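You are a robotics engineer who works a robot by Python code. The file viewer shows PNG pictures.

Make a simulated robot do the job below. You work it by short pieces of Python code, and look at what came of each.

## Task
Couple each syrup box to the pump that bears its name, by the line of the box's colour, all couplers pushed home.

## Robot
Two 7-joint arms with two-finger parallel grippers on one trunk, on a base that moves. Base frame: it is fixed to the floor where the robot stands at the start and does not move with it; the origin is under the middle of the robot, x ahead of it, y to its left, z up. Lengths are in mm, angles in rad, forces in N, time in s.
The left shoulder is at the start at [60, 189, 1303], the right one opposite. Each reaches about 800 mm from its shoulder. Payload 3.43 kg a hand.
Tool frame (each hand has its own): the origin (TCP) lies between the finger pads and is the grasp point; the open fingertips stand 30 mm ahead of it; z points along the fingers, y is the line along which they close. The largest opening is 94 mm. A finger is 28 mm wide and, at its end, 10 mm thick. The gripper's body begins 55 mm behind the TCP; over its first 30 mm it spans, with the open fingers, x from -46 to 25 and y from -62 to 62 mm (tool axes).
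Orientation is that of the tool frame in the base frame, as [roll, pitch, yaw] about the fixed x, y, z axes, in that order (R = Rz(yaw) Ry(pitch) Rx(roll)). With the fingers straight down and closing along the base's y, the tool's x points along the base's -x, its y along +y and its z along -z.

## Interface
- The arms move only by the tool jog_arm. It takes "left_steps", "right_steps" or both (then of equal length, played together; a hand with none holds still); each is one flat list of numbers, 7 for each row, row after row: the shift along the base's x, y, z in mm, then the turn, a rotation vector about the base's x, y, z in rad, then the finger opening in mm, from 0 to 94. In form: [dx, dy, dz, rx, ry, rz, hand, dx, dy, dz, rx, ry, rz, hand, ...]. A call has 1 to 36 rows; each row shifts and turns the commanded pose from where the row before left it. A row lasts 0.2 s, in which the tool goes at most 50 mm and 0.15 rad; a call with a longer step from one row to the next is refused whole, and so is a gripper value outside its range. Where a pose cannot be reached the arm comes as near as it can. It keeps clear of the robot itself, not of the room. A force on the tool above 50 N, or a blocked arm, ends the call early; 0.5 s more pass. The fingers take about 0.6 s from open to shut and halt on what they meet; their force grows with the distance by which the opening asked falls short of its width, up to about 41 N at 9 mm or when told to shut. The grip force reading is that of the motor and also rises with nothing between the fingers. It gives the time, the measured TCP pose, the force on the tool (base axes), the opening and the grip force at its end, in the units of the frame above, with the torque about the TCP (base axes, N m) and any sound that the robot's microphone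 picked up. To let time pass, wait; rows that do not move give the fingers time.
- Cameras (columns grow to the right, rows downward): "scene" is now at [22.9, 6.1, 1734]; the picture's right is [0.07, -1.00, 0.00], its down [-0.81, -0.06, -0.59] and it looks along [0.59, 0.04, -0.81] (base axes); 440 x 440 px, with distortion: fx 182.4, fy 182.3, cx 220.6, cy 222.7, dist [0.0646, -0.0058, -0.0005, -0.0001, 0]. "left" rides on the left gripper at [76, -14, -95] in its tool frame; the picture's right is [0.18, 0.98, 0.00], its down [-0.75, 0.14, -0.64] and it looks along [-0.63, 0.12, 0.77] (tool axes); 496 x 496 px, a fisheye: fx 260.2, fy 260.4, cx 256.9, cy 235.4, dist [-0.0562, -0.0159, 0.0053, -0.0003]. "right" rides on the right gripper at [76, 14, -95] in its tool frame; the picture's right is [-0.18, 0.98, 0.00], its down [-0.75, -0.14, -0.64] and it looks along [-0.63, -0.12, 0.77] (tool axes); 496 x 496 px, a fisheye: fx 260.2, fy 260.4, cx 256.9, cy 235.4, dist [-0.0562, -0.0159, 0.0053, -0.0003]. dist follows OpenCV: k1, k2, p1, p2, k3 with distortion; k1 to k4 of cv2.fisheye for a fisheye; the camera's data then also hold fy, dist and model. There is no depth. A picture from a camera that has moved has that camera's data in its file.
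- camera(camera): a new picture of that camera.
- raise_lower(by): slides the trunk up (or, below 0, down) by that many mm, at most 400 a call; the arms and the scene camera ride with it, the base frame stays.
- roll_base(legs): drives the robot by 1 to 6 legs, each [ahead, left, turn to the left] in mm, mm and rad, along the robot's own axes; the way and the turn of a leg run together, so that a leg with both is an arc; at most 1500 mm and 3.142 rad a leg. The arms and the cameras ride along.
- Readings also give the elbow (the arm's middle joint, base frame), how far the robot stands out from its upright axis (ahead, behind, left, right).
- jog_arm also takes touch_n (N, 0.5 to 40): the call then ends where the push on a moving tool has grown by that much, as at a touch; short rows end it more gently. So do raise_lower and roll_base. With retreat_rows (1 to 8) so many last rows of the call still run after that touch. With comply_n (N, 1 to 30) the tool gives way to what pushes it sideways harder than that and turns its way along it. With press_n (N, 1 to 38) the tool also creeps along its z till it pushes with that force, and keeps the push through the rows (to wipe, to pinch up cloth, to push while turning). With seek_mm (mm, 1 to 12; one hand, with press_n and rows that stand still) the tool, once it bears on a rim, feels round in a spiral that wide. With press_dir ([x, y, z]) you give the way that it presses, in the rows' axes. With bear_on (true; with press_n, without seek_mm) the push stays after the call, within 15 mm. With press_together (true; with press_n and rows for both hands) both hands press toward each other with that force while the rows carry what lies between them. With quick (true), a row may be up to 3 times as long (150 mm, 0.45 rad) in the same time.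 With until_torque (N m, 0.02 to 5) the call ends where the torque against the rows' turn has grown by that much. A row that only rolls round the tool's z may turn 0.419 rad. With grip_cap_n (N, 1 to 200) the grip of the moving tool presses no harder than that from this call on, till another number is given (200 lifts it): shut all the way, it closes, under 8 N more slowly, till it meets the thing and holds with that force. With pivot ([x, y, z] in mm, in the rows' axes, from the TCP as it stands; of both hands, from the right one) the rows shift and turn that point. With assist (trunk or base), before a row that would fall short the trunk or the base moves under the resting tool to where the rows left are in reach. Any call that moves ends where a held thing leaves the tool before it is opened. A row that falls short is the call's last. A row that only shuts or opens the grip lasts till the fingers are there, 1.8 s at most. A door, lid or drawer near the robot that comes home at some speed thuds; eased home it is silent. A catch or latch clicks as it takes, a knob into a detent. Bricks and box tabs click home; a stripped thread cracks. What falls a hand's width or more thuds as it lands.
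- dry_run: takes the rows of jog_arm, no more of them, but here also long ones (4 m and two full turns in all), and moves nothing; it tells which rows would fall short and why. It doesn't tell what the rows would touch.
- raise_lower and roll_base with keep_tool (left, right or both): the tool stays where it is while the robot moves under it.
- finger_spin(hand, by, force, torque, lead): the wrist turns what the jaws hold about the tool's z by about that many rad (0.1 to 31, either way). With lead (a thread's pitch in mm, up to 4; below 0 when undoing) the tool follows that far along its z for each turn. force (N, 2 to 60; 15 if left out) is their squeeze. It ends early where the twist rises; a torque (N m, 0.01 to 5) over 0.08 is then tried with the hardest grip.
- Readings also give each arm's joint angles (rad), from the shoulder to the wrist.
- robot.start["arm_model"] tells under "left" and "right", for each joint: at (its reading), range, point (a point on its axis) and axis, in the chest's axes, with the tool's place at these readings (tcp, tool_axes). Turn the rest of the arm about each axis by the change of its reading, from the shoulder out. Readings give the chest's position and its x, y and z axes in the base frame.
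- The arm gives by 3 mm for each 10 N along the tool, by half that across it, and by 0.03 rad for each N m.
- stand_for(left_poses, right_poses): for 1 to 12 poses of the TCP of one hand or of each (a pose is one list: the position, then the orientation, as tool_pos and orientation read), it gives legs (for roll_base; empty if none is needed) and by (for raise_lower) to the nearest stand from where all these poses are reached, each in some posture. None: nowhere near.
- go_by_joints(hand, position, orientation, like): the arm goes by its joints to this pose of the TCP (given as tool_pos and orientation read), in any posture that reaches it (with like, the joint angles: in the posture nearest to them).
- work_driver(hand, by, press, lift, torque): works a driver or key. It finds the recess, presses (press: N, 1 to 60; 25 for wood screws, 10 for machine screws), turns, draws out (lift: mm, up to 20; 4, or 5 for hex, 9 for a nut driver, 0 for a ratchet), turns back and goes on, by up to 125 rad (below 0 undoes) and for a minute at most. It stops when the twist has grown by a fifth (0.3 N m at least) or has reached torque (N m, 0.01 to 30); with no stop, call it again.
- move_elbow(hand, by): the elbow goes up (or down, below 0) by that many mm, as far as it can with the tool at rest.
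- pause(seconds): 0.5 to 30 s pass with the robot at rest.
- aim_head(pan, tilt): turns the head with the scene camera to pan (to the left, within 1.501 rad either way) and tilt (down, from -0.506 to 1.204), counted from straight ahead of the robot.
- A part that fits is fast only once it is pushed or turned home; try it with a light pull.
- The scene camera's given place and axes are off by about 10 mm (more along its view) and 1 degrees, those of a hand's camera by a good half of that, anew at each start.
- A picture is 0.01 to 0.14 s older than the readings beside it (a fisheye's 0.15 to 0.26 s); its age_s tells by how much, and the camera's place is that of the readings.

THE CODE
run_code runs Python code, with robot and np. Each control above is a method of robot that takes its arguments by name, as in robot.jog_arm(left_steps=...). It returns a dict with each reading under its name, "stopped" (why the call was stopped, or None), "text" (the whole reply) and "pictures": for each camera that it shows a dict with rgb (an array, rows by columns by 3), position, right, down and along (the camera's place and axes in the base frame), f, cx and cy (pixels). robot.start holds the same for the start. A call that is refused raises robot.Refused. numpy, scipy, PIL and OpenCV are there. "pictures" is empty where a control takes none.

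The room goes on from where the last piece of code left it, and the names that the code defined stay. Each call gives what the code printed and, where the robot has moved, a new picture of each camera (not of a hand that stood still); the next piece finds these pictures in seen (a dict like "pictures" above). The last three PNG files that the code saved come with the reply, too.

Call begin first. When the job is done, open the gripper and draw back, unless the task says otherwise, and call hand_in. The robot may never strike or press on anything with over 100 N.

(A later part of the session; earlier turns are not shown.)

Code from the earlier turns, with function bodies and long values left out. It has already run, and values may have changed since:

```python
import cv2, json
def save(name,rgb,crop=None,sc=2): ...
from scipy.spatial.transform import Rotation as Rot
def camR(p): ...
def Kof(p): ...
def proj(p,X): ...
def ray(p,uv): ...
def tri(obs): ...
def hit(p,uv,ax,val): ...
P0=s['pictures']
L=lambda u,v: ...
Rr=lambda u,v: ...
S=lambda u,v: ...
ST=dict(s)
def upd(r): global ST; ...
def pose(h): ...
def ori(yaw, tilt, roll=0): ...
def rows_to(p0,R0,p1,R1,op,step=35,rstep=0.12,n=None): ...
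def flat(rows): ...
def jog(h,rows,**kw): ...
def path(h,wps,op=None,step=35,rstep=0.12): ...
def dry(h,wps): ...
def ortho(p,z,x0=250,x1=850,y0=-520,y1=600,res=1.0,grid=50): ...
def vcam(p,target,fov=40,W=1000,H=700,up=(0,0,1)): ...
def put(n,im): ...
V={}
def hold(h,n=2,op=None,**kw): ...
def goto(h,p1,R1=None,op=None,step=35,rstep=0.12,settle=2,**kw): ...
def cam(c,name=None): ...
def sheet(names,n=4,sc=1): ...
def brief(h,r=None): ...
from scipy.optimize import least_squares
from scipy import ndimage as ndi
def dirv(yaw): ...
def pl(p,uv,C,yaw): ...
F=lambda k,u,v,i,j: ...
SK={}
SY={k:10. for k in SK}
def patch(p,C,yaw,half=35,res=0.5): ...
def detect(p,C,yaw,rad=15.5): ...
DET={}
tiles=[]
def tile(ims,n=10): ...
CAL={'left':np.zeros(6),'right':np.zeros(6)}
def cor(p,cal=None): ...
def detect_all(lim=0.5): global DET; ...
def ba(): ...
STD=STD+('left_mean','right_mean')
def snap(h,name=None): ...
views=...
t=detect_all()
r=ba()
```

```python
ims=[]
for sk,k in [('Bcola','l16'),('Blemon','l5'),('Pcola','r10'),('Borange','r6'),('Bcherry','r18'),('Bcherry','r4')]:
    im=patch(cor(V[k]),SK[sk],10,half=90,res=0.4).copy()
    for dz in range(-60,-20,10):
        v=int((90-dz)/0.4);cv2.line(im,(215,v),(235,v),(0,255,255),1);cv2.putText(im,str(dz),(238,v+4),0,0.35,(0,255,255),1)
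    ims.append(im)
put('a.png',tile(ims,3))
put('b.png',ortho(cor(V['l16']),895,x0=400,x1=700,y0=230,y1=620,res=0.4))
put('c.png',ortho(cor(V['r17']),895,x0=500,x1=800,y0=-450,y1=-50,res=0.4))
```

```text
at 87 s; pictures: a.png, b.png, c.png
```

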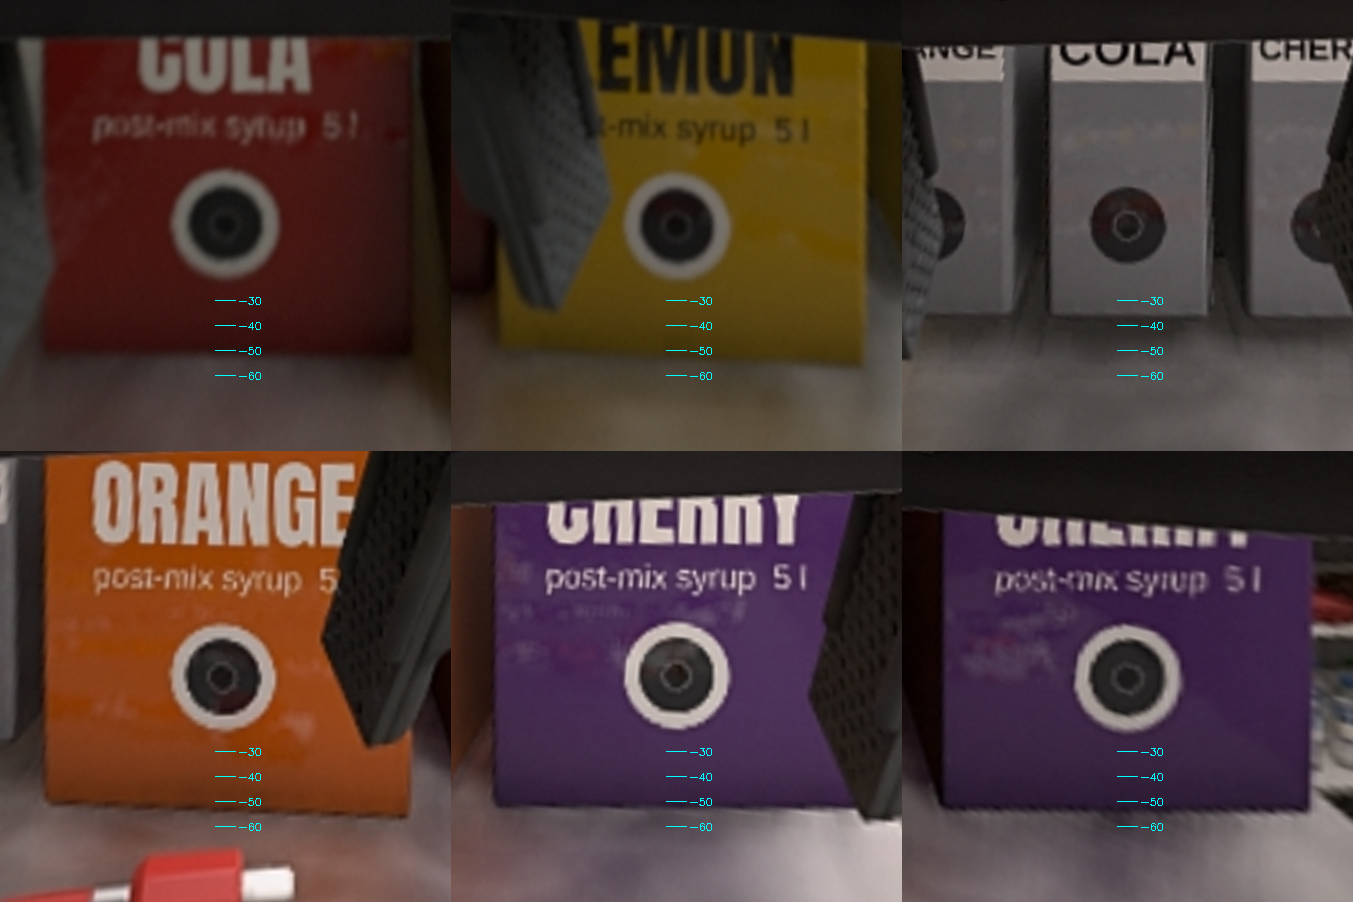

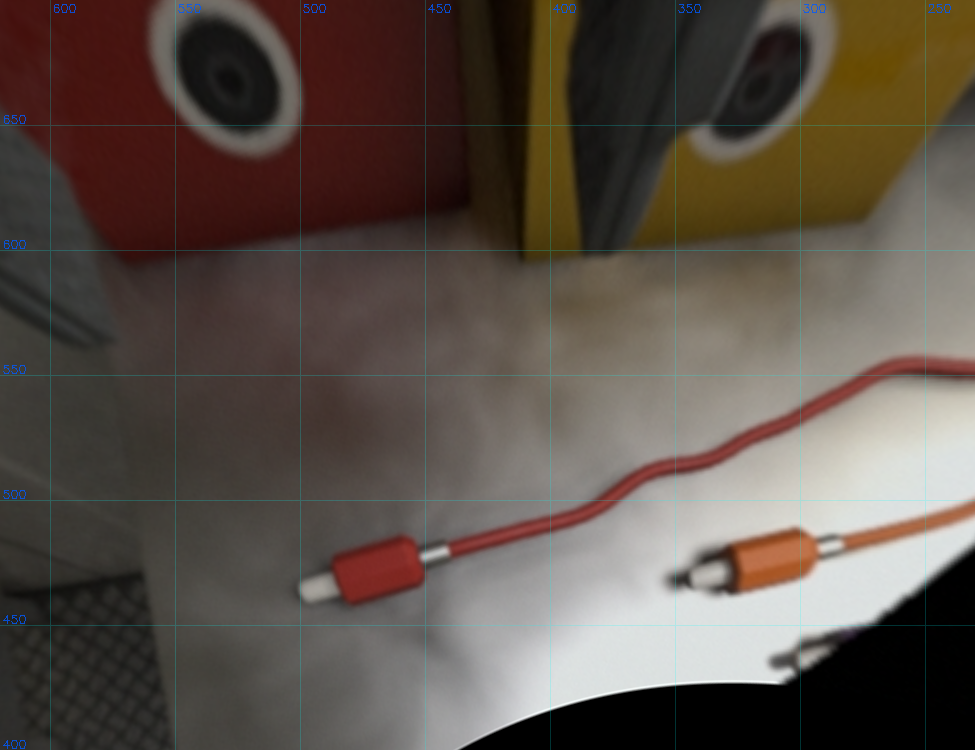

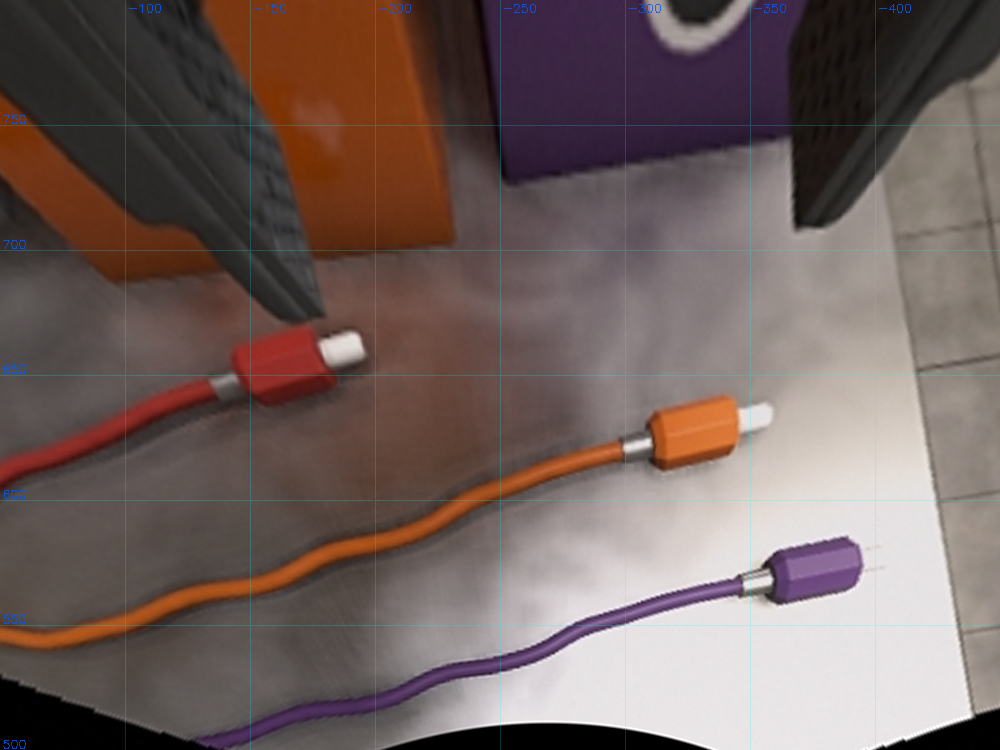

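```python
SY.update(Bcola=9.9,Blemon=7.4,Borange=6.5,Bcherry=9.7,Porange=9.15,Pcola=9.15,Pcherry=9.15,Plemon=9.15)
def cpatch(p,C,yaw,hl=50,hw=25,res=0.25,marks=True):
    # horizontal patch round a coupler: its stem points to the right
    a=np.arange(-hl,hl+1e-6,res);b=np.arange(hw,-hw-1e-6,-res)
    X=np.asarray(C,float)+a[None,:,None]*dirv(yaw)+b[:,None,None]*dirv(yaw+90)
    uv=proj(p,X).astype(np.float32)
    im=cv2.remap(p['rgb'],uv[...,0],uv[...,1],cv2.INTER_CUBIC)
    if marks:
        ov=im.copy();cv2.line(ov,(0,int(hw/res)),(im.shape[1],int(hw/res)),(0,255,255),1)
        for t in range(-int(hl)//10*10,int(hl)+1,10):
            u=int((t+hl)/res);cv2.line(ov,(u,0),(u,im.shape[0]),(0,255,255),1);cv2.putText(im,str(t),(u+2,10),0,0.35,(0,255,0),1)
        im=cv2.addWeighted(im,0.75,ov,0.25,0)
    return im
ims=[cpatch(cor(V[k]),[472,468,895],104) for k in ['l2','l3','l16','l17']]+[cpatch(cor(V[k]),[627,-327,895],-79) for k in ['r4','r5','r17','r18']]+[cpatch(cor(V[k]),[654,-164,895],-76) for k in ['r6','r8','r13','r18']]
put('a.png',tile(ims,4))
print(ST['left_joint angles'],ST['right_joint angles'])
dry('left',[([472,450,1000],ori(104,25)),([472,455,918],ori(104,25)),([472,455,970],ori(104,25)),([530,490,965],ori(10,25)),([585,500,959],ori(10,25))])
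dry('right',[([600,-160,1000],ori(-76,25)),([650,-150,918],ori(-76,25)),([600,-100,980],ori(-76,25)),([580,110,965],ori(9,25)),([650,126,959],ori(9,25))])
```

```text
[0.557, 0.616, 0.148, 1.958, -1.621, -0.159, 1.276] [0.346, 1.075, 0.223, 1.121, -2.484, -0.463, 1.89]
every row is in reach
right hand would fall short: row 2, 3, 4, 5, 6, 7, 8, 9, 10, 11, 12, 13, 14 (row 2: joint 5 at its end (1 is at the shoulder); short by 11.0 mm and 0.122 rad; the last pose is in reach with the trunk moved by -50.0 mm; with assist the robot looks for a place from which the rows are in reach)
at 87 s; pictures: scene, a.png
```

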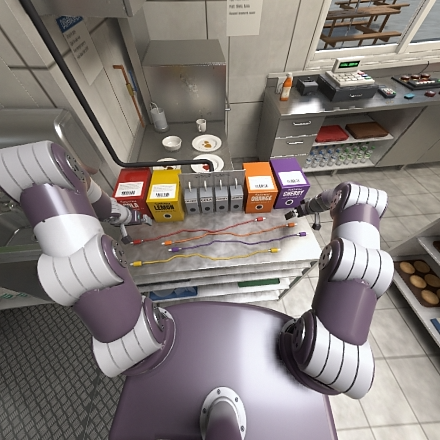

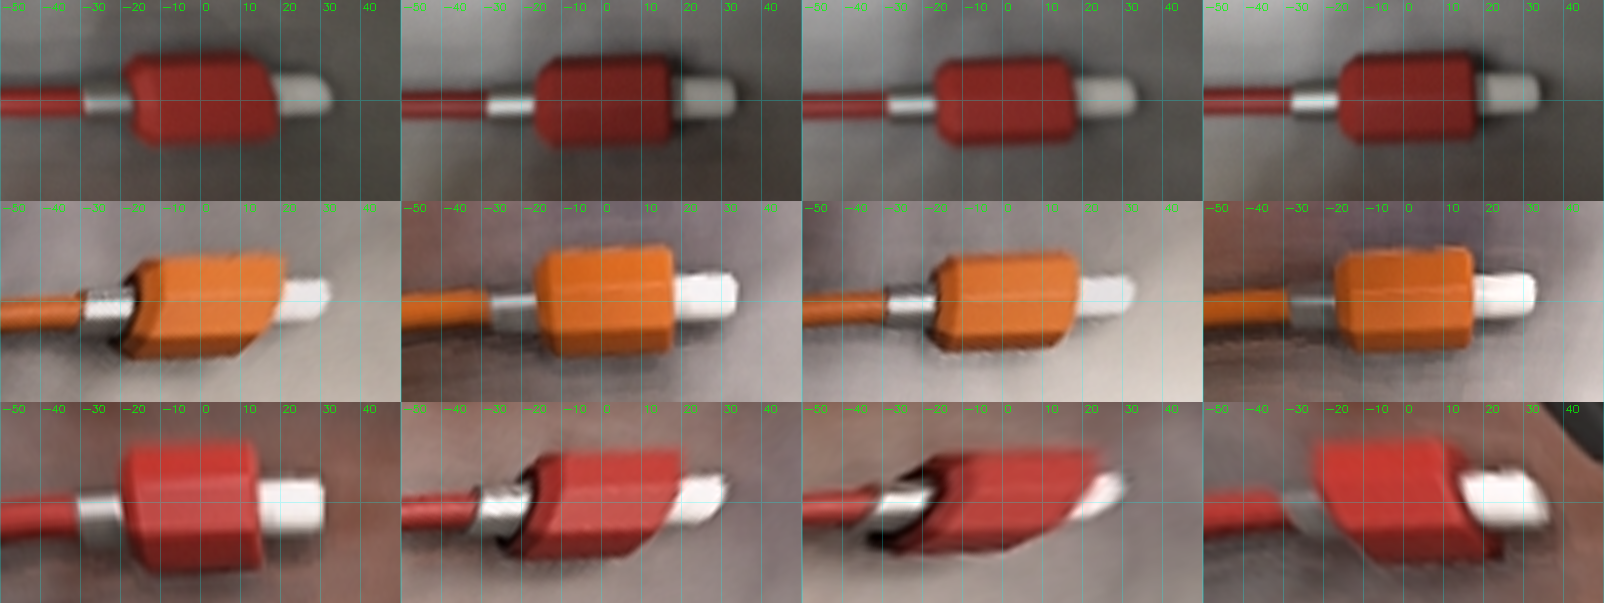

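```python
l0=cor(V['l0']);r0=cor(V['r0'])
for z in (0,100,200,300):
    print(z,hit(l0,np.array([520,108])/2.4,2,z),hit(r0,np.array([640,148])/2.4,2,z), 'shelf',hit(r0,np.array([680,205])/2.4,2,z))
print(tri([(l0,np.array([612,108])/2.4),(r0,np.array([730,128])/2.4)]),tri([(l0,np.array([434,99])/2.4),(r0,np.array([553,153])/2.4)]))
for uv in [(36,340),(530,216),(1004,280)]:
    X=hit(l0,np.array(uv)/2.4,2,883.5);print(X,X@dirv(9.15),X@dirv(99.15))
put('a.png',ortho(r0,100,x0=-100,x1=600,y0=-600,y1=600))
put('b.png',ortho(l0,100,x0=-100,x1=600,y0=-600,y1=600))
```

```text
0 [228.96  -9.84   0.  ] [239.09  -1.86   0.  ] shelf [384.87  56.66   0.  ]
100 [232.94   5.57 100.  ] [236.81  -4.83 100.  ] shelf [371.81  49.36 100.  ]
200 [236.92  20.98 200.  ] [234.53  -7.8  200.  ] shelf [358.75  42.06 200.  ]
300 [240.89  36.39 300.  ] [232.25 -10.78 300.  ] shelf [345.68  34.76 300.  ]
(array([212.01, 177.12,  97.06]), [0.6, 0.5]) (array([ 215.75, -171.7 ,   90.24]), [0.6, 0.6])
[ 452.13 -447.72  883.5 ] 375.1810730664384 -513.9200889141416
[350.02 147.89 883.5 ] 369.08064684306515 90.35333555876933
[287.38 535.51 883.5 ] 368.8841789034058 482.9968999134916
at 87 s; pictures: a.png, b.png
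```

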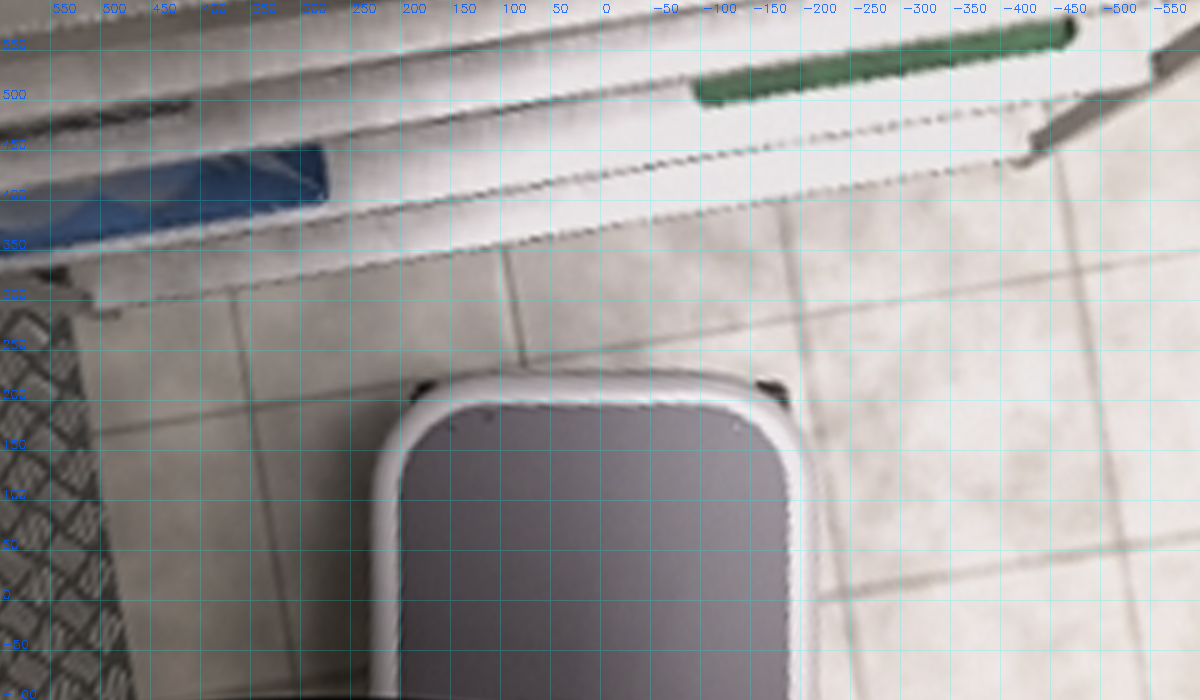

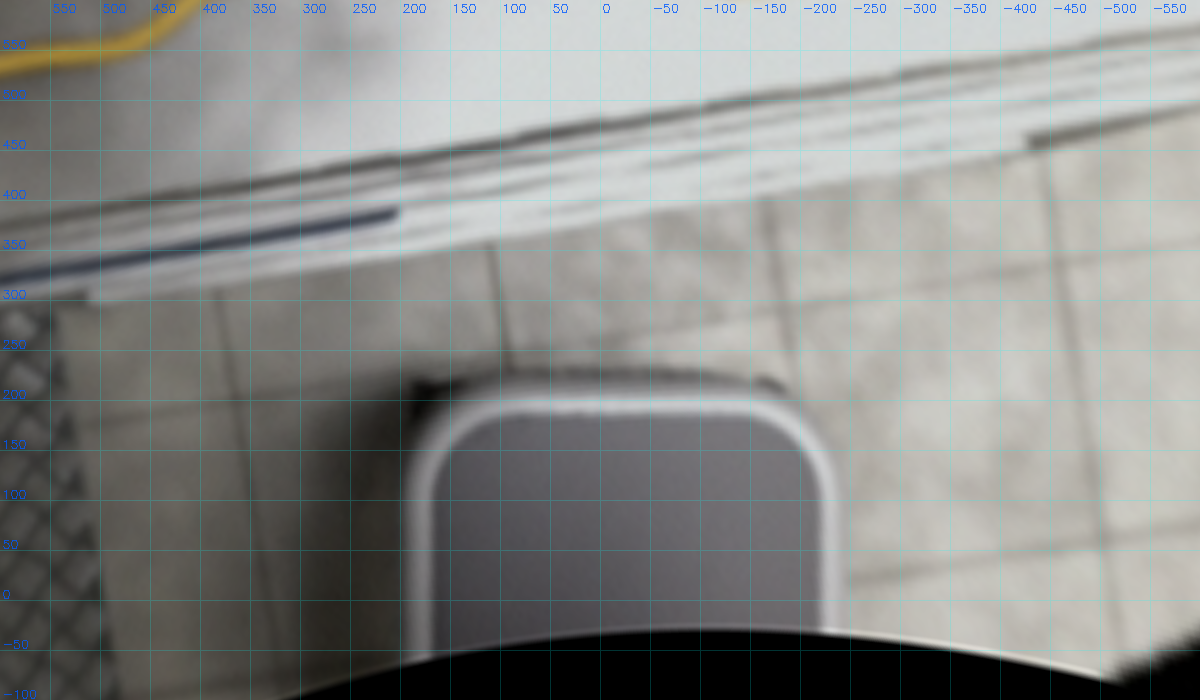

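```python
TY=9.15
def T(u,v,z): return u*dirv(TY)+v*dirv(TY+90)+np.array([0,0,z])
def UV(X): X=np.asarray(X,float);return np.array([X@dirv(TY),X@dirv(TY+90),X[2]])
def eul(R): return [float(x) for x in Rot.from_matrix(R).as_euler('xyz')]
def gbj(h,p,R,like=None):
    kw={} if like is None else dict(like=[float(x) for x in like])
    r=upd(robot.go_by_joints(hand=h,position=[float(x) for x in p],orientation=eul(R),**kw));brief(h,r);print('   q',ST[h+'_joint angles']);return r
goto('right',[540,-300,1080],ori(20,25))
goto('right',[470,-230,1200],ori(10,25))
goto('left',[440,260,1200],ori(10,25))
print(ST['left_joint angles'],ST['right_joint angles'])
```

```text
right t 88.4 p [ 539.7 -301.3 1081.9] yaw 20.0 tilt 25.0 roll 0.1 F [0.2, 0.4, 0.7] op 94.0 g 0.0 stop None
right t 90.2 p [ 472.  -228.  1198.2] yaw 10.1 tilt 25.1 roll 0.0 F [0.2, 0.0, 0.0] op 94.0 g 0.0 stop None
left t 91.8 p [ 442.   277.9 1183.3] yaw 9.6 tilt 25.1 roll -0.2 F [0.2, 0.1, 0.6] op 94.0 g 0.0 stop None
    >> left hand out of reach, approached as far as the arm can: row 6 (row 6: joint 5 at its end (1 is at the shoulder); short by 25.0 mm and 0.0 rad)
[0.248, 0.41, -0.223, 2.379, -2.885, -0.147, 2.819] [0.169, 0.229, 0.169, 2.044, -2.663, -0.318, 2.37]
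at 92 s; pictures: scene, right, left
```

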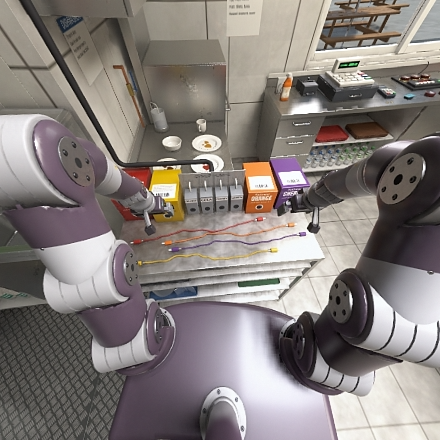

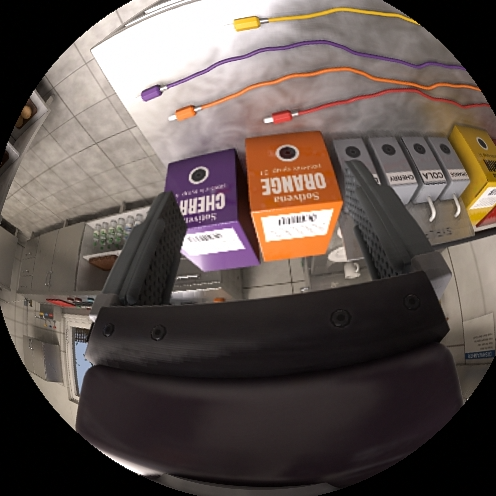

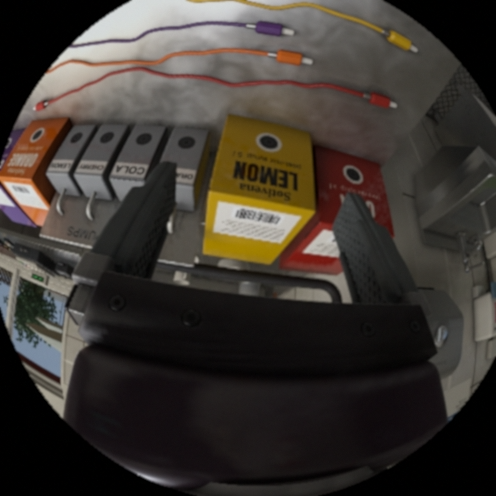

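```python
gbj('left',[430,260,1220],ori(5,10),like=[0.2,0.2,0.3,1.8,0,0.6,-0.1])
gbj('right',[440,-230,1220],ori(5,10),like=[0.1,0.2,0.3,1.8,0,0.6,-0.1])
r=upd(robot.roll_base(legs=[[0,0,0.16],[60,0,0]]));brief('left',r);print(ST['robot x, y, heading'])
r=upd(robot.raise_lower(by=-100));brief('left',r);brief('right');print(ST['chest position'],ST['robot x, y, heading'])
```

```text
left t 95.9 p [ 429.2  260.3 1219. ] yaw 5.1 tilt 10.0 roll -0.0 F [1.0, 0.5, -1.4] op 94.0 g 0.1 stop None
   q [0.202, 0.393, -0.248, 2.176, 0.033, 0.648, -0.138]
right t 99.0 p [ 440.2 -231.2 1219.8] yaw 5.0 tilt 10.0 roll -0.2 F [-0.2, 0.3, 0.0] op 94.0 g 0.1 stop None
   q [0.129, 0.23, 0.089, 1.967, 0.054, 0.684, -0.258]
left t 101.2 p [ 446.   335.3 1218.6] yaw 14.3 tilt 9.8 roll -0.0 F [-0.5, 0.3, -0.6] op 94.0 g 0.0 stop None
[63.4, 11.7, 0.158]
left t 103.0 p [ 444.2  334.4 1120.1] yaw 14.3 tilt 9.9 roll -0.0 F [1.0, -1.0, 1.0] op 94.0 g 0.2 stop None
right t 103.0 p [ 532.7 -147.1 1120.5] yaw 14.3 tilt 10.0 roll -0.3 F [0.3, 0.4, -0.6] op 94.0 g 0.1 stop None
[61.2, 9.6, 1179.9] [63.1, 11.7, 0.158]
at 103 s; pictures: scene, right, left
```

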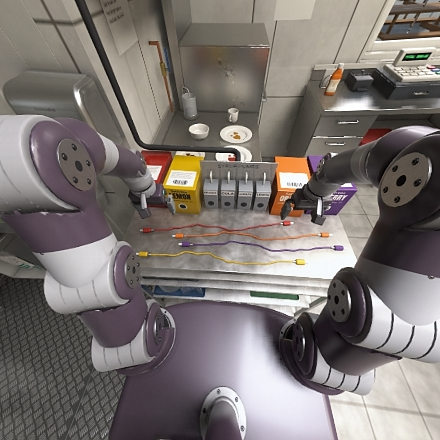

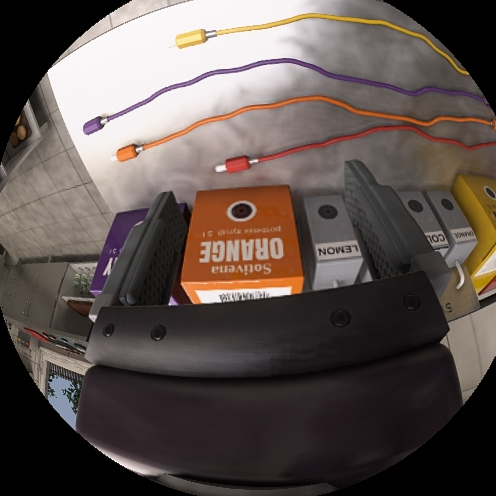

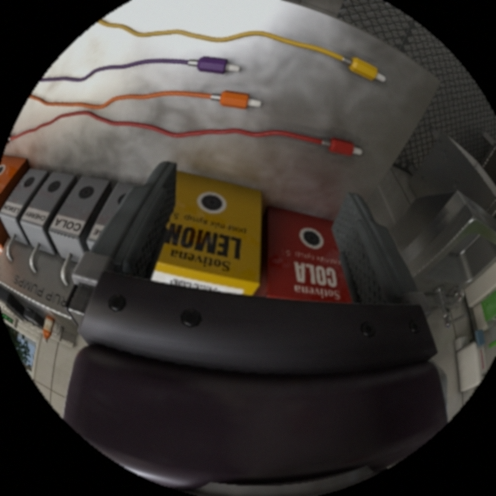

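```python
def check_sockets(p,only=None):
    p=cor(p);out={}
    for sk in (only or SK):
        uv=proj(p,SK[sk]);d=SK[sk]-p['position']
        if np.hypot(*(uv-248))>235 or np.linalg.norm(d)>480 or d@dirv(10)/np.linalg.norm(d)<0.5: continue
        uv,e,rad,im,X=detect(p,SK[sk],SY[sk],15.1)
        if e<0.6 and abs(rad-15)<1: print(p['cam'],sk,'offset uvz',UV(X-SK[sk]),'e %.2f r %.1f'%(e,rad));out[sk]=X
    return out
a=snap('left');b=snap('right');check_sockets(a);check_sockets(b)
TILT=25
def gp(C,yaw,dz=0): return np.array([C[0],C[1],918.+dz])-12*dirv(yaw)
def ip(sk,gap,dz=0): return SK[sk]-(45+gap)*dirv(SY[sk])+np.array([0,0,23.8+dz])
def testp(h,C,yaw,sk):
    print(h,sk,end=': ')
    dry(h,[(gp(C,yaw,100),ori(yaw,TILT)),(gp(C,yaw),None),(gp(C,yaw,50),None),(ip(sk,40),ori(SY[sk],TILT)),(ip(sk,-17),None)])
testp('left',[472,468],104,'Bcola');testp('left',[474,312],100,'Porange');testp('left',[437,272],100,'Pcherry');testp('left',[358,428],98,'Blemon')
testp('right',[654,-164],-76,'Pcola');testp('right',[627,-327],-78,'Borange');testp('right',[572,-376],-78,'Bcherry');testp('right',[468,-218],-78,'Plemon')
```

```text
left Bcola offset uvz [ 0.   -0.12  0.19] e 0.44 r 14.1
left Blemon offset uvz [-0.   -0.14  1.02] e 0.35 r 14.4
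left Pcola offset uvz [-0.   -0.07 -0.01] e 0.51 r 14.5
right Pcola offset uvz [-0.    1.03 -0.76] e 0.29 r 15.1
right Plemon offset uvz [-0.   -0.04  0.39] e 0.28 r 15.1
right Borange offset uvz [0.01 0.28 0.77] e 0.37 r 15.1
left Bcola: every row is in reach
left Porange: every row is in reach
left Pcherry: every row is in reach
left Blemon: every row is in reach
right Pcola: every row is in reach
right Borange: every row is in reach
right Bcherry: every row is in reach
right Plemon: every row is in reach
at 104 s; pictures: scene
```

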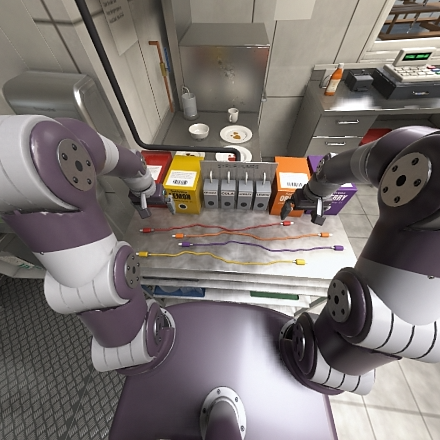

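```python
ZC=894.5
C=np.array([472,468,ZC]);yaw=105.5
goto('left',gp(C,yaw,110),ori(yaw,TILT),op=56)
goto('left',gp(C,yaw,45),ori(yaw,TILT))
p=snap('left')
put('a.png',cpatch(cor(p),C,yaw,res=0.12))
```

```text
left t 108.1 p [ 473.7  457.1 1027.1] yaw 105.7 tilt 25.3 roll 0.1 F [0.5, 0.7, 0.5] op 56.2 g 0.0 stop None
left t 109.1 p [476.3 456.8 964.4] yaw 105.2 tilt 25.0 roll -0.0 F [-0.8, -1.3, -0.3] op 56.2 g 0.0 stop None
at 110 s; pictures: scene, left, a.png
```

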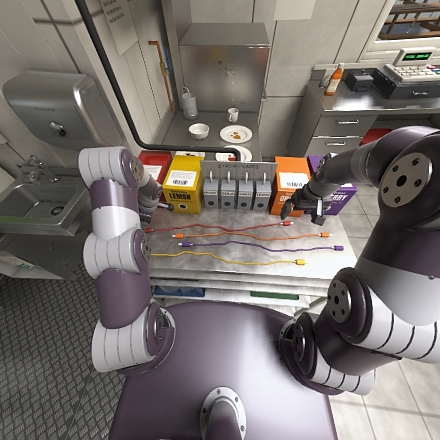

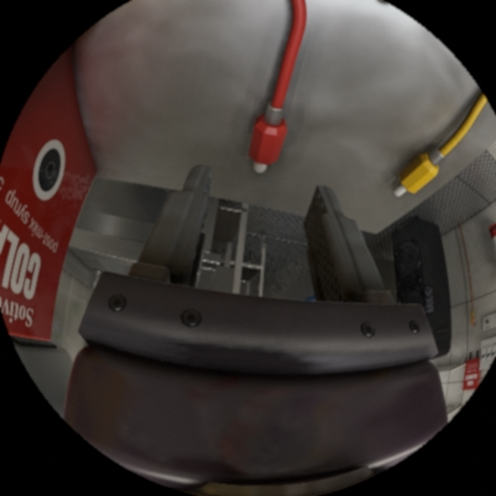

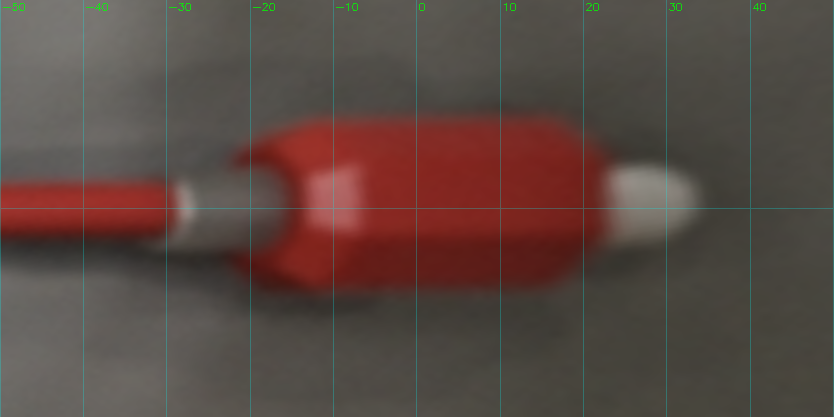

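```python
C=np.array([471.7,467.8,ZC])
goto('left',gp(C,yaw,10),ori(yaw,TILT),op=44,step=15)
r=jog('left',[[0,0,-1.5,0,0,0,44]]*12,touch_n=3)
print(r['text'])
```

```text
left t 111.0 p [473.  456.2 926.5] yaw 105.7 tilt 24.6 roll 0.2 F [-0.7, 0.3, -1.0] op 43.7 g 0.2 stop None
left t 113.9 p [474.4 456.2 913.2] yaw 105.7 tilt 24.6 roll 0.2 F [-0.2, -0.3, 0.8] op 43.7 g 0.1 stop stopped in row 12 (left hand): the force on the tool changed by as much as was asked; the commanded pose now lies on the row's line, as far along as the tool got
    >> stopped in row 12 (left hand): the force on the tool changed by as much as was asked; the commanded pose now lies on the row's line, as far along as the tool got
time: 113.9
left_tool_pos: [474.4, 456.2, 913.2]
left_orientation: [3.138, 0.43, -1.299]
left_ft_force: [-0.2, -0.3, 0.8]
left_torque: [0.02, 0.01, -0.03]
left_opening: 43.7
left_grip_force: 0.1
left_joint angles: [0.229, 1.009, -0.037, 1.693, -0.834, 0.592, 2.183]
left_elbow: [352.8, 315.5, 1325.7]
right_tool_pos: [532.9, -146.9, 1120.0]
right_orientation: [-3.139, 0.173, -2.891]
right_ft_force: [0.0, -0.3, 0.0]
right_torque: [0.0, 0.0, 0.02]
right_opening: 94.0
right_grip_force: 0.1
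right_joint angles: [0.129, 0.243, 0.07, 1.979, 0.054, 0.677, -0.257]
right_elbow: [271.3, -162.3, 1474.1]
left joints allow a turn about the tool's z of: [5.061, -0.873]
trunk travel left (down, up): [-752.0, 238.0]
robot x, y, heading: [63.1, 11.7, 0.158]
stands out: [544.0, 260.0, 402.0, 295.0]
chest position: [62.8, 11.4, 1179.8]
chest axes: [[0.9871, 0.1604, -0.0019], [-0.1604, 0.9871, -0.0002], [0.0018, 0.0005, 1.0]]
head pan, tilt: [0.068, 0.944]
stopped in row 12 (left hand): the force on the tool changed by as much as was asked; the commanded pose now lies on the row's line, as far along as the tool got
at 114 s; pictures: scene, left
```

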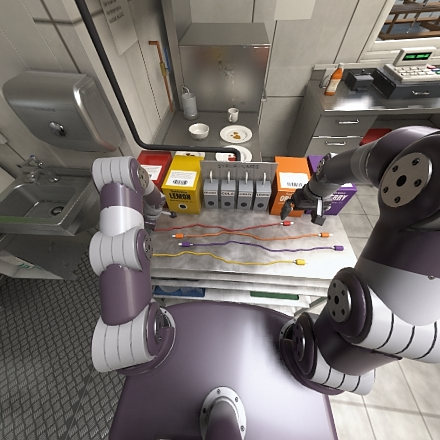

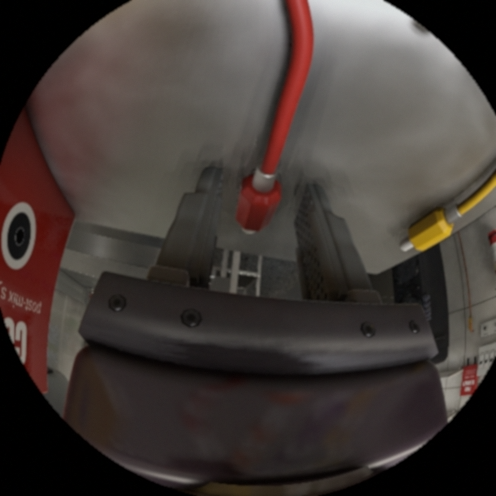

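```python
goto('left',gp(C,yaw,-3),ori(yaw,TILT),step=15)
pg=snap('left')
def toolpatch(p,y,res=0.15):
    q=cor(p);f=np.arange(-40,60,res);hh=np.arange(40,-45,-res)
    R=p['tR']@ori(0,TILT).T   # level frame of the grasp
    X=p['tp']+f[None,:,None]*R[:,0]+hh[:,None,None]*R[:,2]+y*R[:,1]
    uv=proj(q,X).astype(np.float32);im=cv2.remap(p['rgb'],uv[...,0],uv[...,1],cv2.INTER_CUBIC)
    im=np.clip(255*(im/255.)**0.6,0,255).astype(np.uint8);ov=im.copy()
    for t in range(-40,60,10):
        u=int((t+40)/res);cv2.line(ov,(u,0),(u,im.shape[0]),(0,255,255),1);cv2.putText(im,str(t),(u+2,10),0,0.4,(0,255,0),1)
    for t in range(-40,40,10):
        u=int((40-t)/res);cv2.line(ov,(0,u),(im.shape[1],u),(0,255,255),1);cv2.putText(im,str(t),(2,u-2),0,0.4,(0,255,0),1)
    return cv2.addWeighted(im,0.75,ov,0.25,0)
put('a.png',np.hstack([toolpatch(V['r17'],-47),toolpatch(V['l17'],47)]))
put('b.png',cpatch(cor(pg),C,yaw,res=0.12))
```

```text
left t 114.5 p [475.3 456.  915.6] yaw 105.7 tilt 25.0 roll -0.3 F [-0.2, -0.2, -0.6] op 43.7 g 0.0 stop None
at 115 s; pictures: scene, a.png, b.png
```

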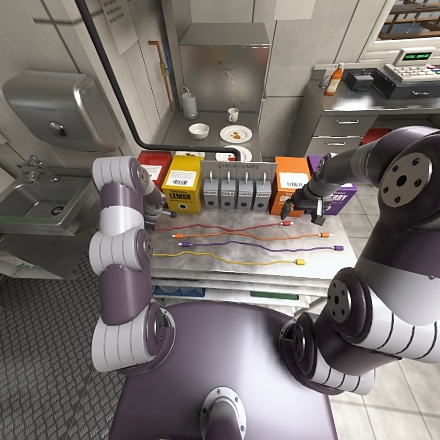

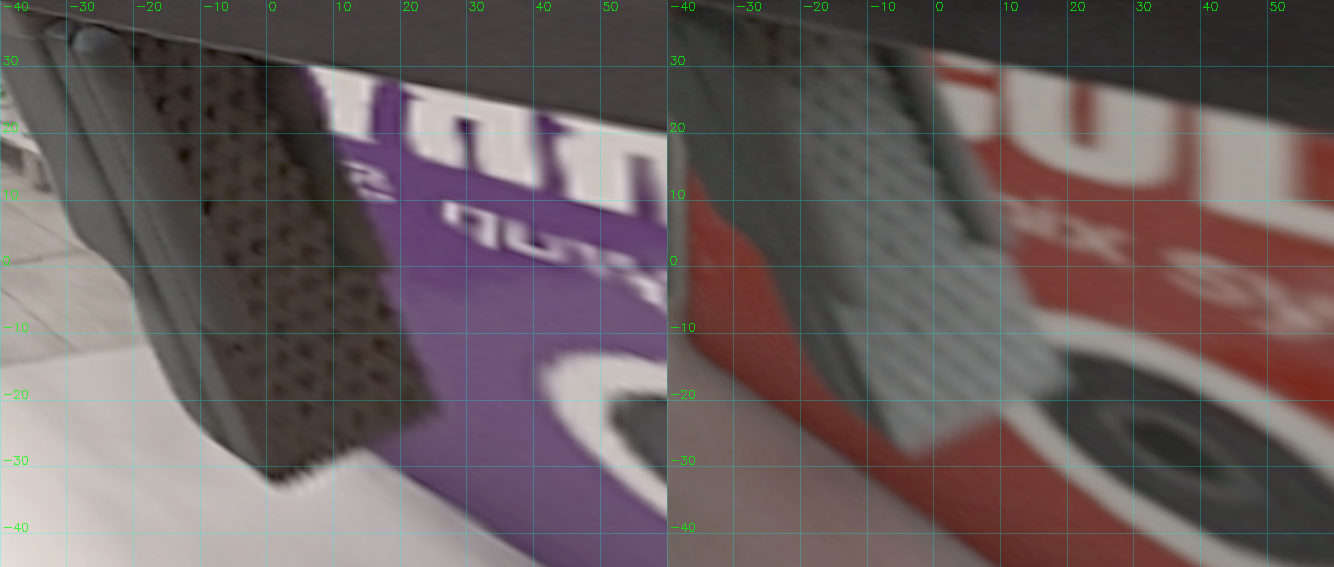

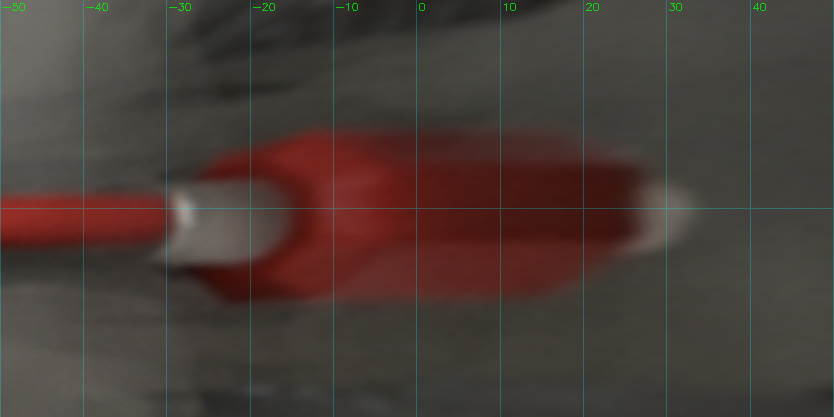

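```python
r=jog('left',[[0,0,0,0,0,0,28],[0,0,0,0,0,0,28],[0,0,0,0,0,0,0],[0,0,0,0,0,0,0],[0,0,0,0,0,0,0]])
g0=snap('left');GP=pose('left')
r=goto('left',GP[0]+[0,0,45],step=15)
g1=snap('left')
def hpatch(p,h=-21.5,f=12,res=0.12,hl=50):
    # patch in the level plane of the held coupler (hand frame)
    R=p['tR']@ori(0,TILT).T;q=cor(p)
    a=np.arange(-hl,hl+1e-6,res);b=np.arange(25,-25-1e-6,-res)
    X=p['tp']+(f+a)[None,:,None]*R[:,0]+b[:,None,None]*R[:,1]+h*R[:,2]
    uv=proj(q,X).astype(np.float32);im=cv2.remap(p['rgb'],uv[...,0],uv[...,1],cv2.INTER_CUBIC)
    im=np.clip(255*(im/255.)**0.7,0,255).astype(np.uint8)
    ov=im.copy();cv2.line(ov,(0,int(25/res)),(im.shape[1],int(25/res)),(0,255,255),1)
    for t in range(-hl,hl+1,10):
        u=int((t+hl)/res);cv2.line(ov,(u,0),(u,im.shape[0]),(0,255,255),1);cv2.putText(im,str(t),(u+2,10),0,0.35,(0,255,0),1)
    return cv2.addWeighted(im,0.75,ov,0.25,0)
put('a.png',np.vstack([hpatch(pg),hpatch(g0),hpatch(g1)]))
```

```text
left t 116.7 p [475.4 454.9 915.4] yaw 105.2 tilt 25.0 roll -0.1 F [-0.7, -0.1, 0.9] op 19.0 g 41.5 stop None
left t 118.4 p [474.5 456.8 960.7] yaw 105.2 tilt 25.0 roll -0.1 F [0.3, -0.5, -0.8] op 19.0 g 40.5 stop None
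at 119 s; pictures: scene, left, a.png
```

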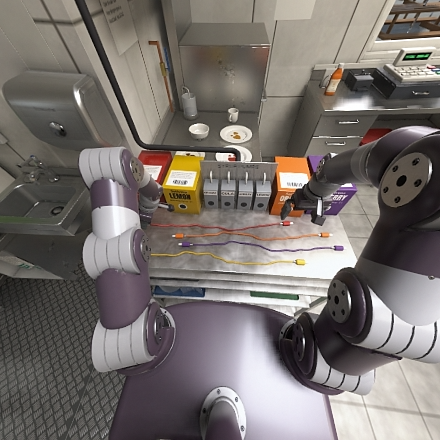

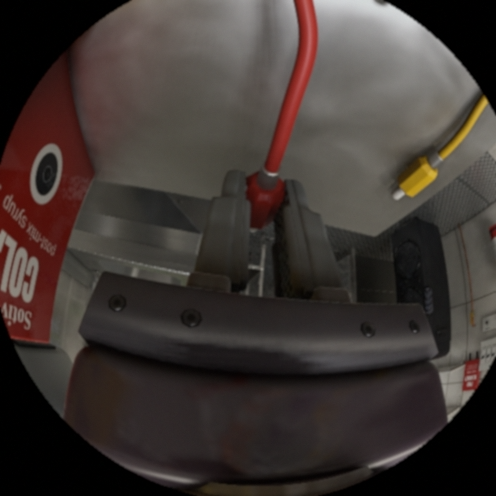

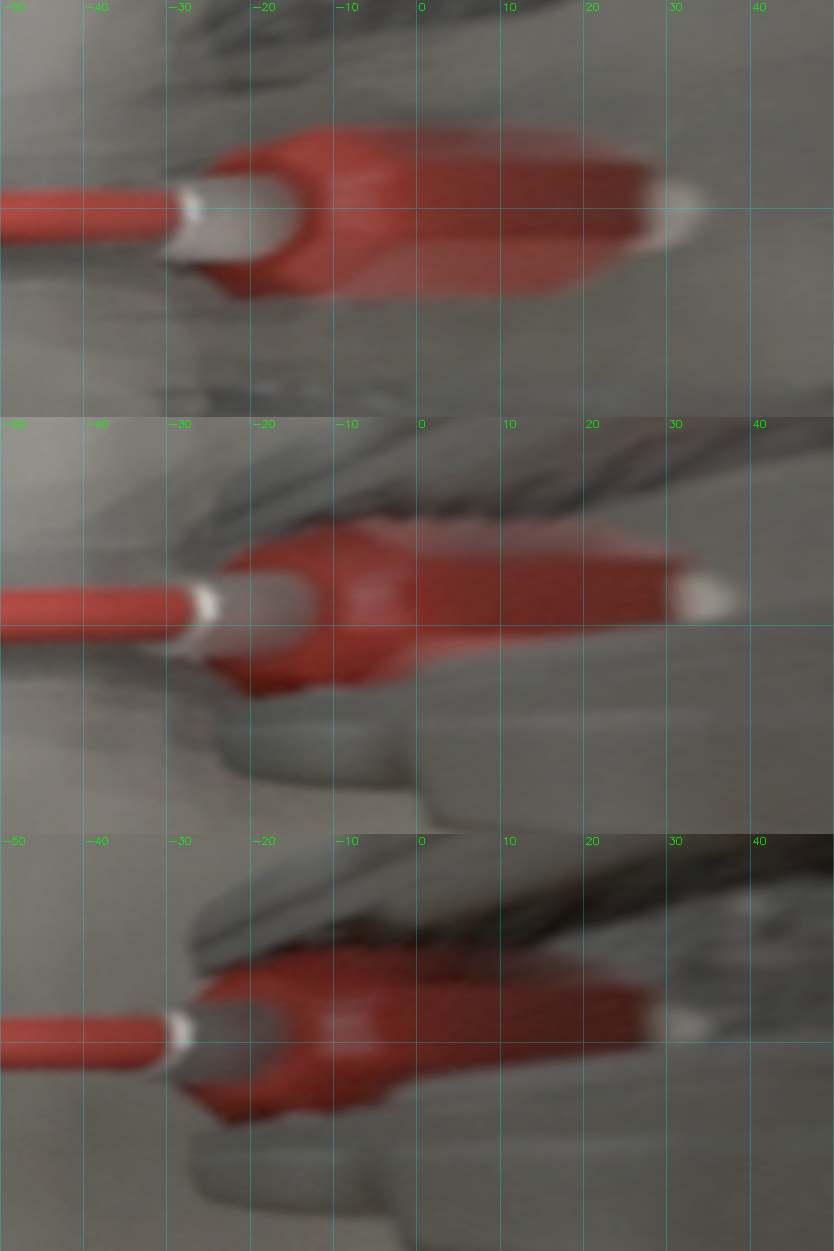

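```python
rel={'left':[],'right':[]}
for k,p in list(V.items())+[('pg',pg),('g0',g0),('g1',g1)]:
    if 'tp' in p:
        t=p['tR'].T@(p['position']-p['tp']);Rr_=p['tR'].T@camR(p)
        rel[p['cam']].append((k,t,Rr_))
MOUNT={}
for h in rel:
    tm=np.mean([t for k,t,R in rel[h]],0);Rm=Rot.from_matrix([R for k,t,R in rel[h]]).mean().as_matrix();MOUNT[h]=(tm,Rm)
    print(h,tm)
    for k,t,R in rel[h]: print('  ',k,t-tm,np.degrees(Rot.from_matrix(R@Rm.T).as_rotvec()))
```

```text
left [ 76.4  -13.86 -95.13]
   l2 [0.25 0.46 0.87] [-0.1  -0.03 -0.05]
   l3 [-0.26  0.82  0.16] [-0.02 -0.19  0.01]
   l4 [-0.68  1.78 -0.99] [-0.04  0.    0.04]
   l5 [ 1.15 -0.32  1.19] [-0.05 -0.08 -0.02]
   l7 [-0.27  0.07 -0.88] [ 0.11  0.12 -0.05]
   l9 [-0.2   0.15  2.1 ] [-0.05 -0.13 -0.03]
   l10 [-1.07 -0.4  -1.11] [-0.04  0.02  0.01]
   l11 [-0.94 -1.09 -1.66] [-0.06  0.11  0.07]
   l12 [0.04 0.46 0.13] [ 0.05  0.04 -0.07]
   l13 [-0.03  0.93 -0.12] [ 0.06 -0.03 -0.05]
   l14 [ 1.03 -0.36  0.49] [0.04 0.07 0.12]
   l15 [ 0.77 -1.39 -0.73] [ 0.03  0.12 -0.04]
   l16 [0.4  0.05 0.67] [-0.04 -0.02 -0.09]
   l17 [ 0.02  0.28 -1.33] [ 0.14  0.02 -0.01]
   pg [-0.9  -0.89  1.66] [0.01 0.   0.03]
   g0 [-0.97  0.23  0.23] [-0.06  0.01  0.07]
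   g1 [ 1.66 -0.78 -0.67] [ 0.03 -0.03  0.06]
right [ 75.85  14.37 -94.21]
   r4 [ 1.8  -1.17  0.9 ] [-0.17  0.   -0.16]
   r5 [-0.92 -0.05  0.08] [0.06 0.09 0.16]
   r6 [-0.88 -0.16 -0.25] [-0.17  0.03 -0.09]
   r7 [ 0.74  1.08 -0.37] [ 0.16  0.02 -0.05]
   r8 [ 1.88 -0.15 -0.48] [-0.01 -0.06  0.05]
   r9 [-0.42 -0.36  0.8 ] [ 0.04 -0.06 -0.14]
   r10 [ 0.31  0.05 -0.3 ] [ 0.12 -0.    0.12]
   r11 [-0.36  0.95 -0.63] [ 0.02 -0.04  0.15]
   r12 [ 0.49  0.21 -0.05] [-0.07 -0.08 -0.06]
   r13 [-0.44  0.21  0.93] [0.08 0.01 0.11]
   r14 [-0.91  1.27 -1.69] [0.05 0.01 0.02]
   r15 [-0.13 -1.16  0.93] [-0.09 -0.04  0.01]
   r16 [ 0.16  0.4  -0.67] [ 0.15 -0.01 -0.01]
   r17 [-0.22  0.21  0.65] [-0.08  0.09 -0.04]
   r18 [-1.11 -1.32  0.16] [-0.09  0.04 -0.08]
at 119 s; pictures: none, as the robot has not moved
```

```python
MOUNT={'left':(np.array([76.15,-14.1,-94.7]),MOUNT['left'][1]),'right':(np.array([76.15,14.1,-94.7]),MOUNT['right'][1])}
def fixp(p):
    tm,Rm=MOUNT[p['cam']];R=Rot.from_matrix(camR(p)@Rm.T).as_matrix();p['tR']=R;p['tp']=p['position']-R@tm;return p
for p in list(V.values())+[pg,g0,g1]: fixp(p)
def cam(c,name=None):
    r=robot.camera(camera=c);upd(r);p=r['pictures'][c];p['cam']=c
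    if c!='scene':
        fixp(p);ST[c+'_tool_pos']=list(p['tp']);ST[c+'_orientation']=eul(p['tR'])
    if name: V[name]=p
    return p
print(pg['tp'],g0['tp'],g1['tp'])
put('a.png',np.vstack([hpatch(pg),hpatch(g0),hpatch(g1)]))
put('b.png',np.hstack([toolpatch(V['r17'],-47),toolpatch(V['l17'],47)]))
put('c.png',np.hstack([toolpatch(V['r17'],47),toolpatch(V['l17'],-47)]))
```

```text
[475.58 457.26 914.65] [474.77 455.32 915.9 ] [475.8  455.   960.74]
at 119 s; pictures: a.png, b.png, c.png
```

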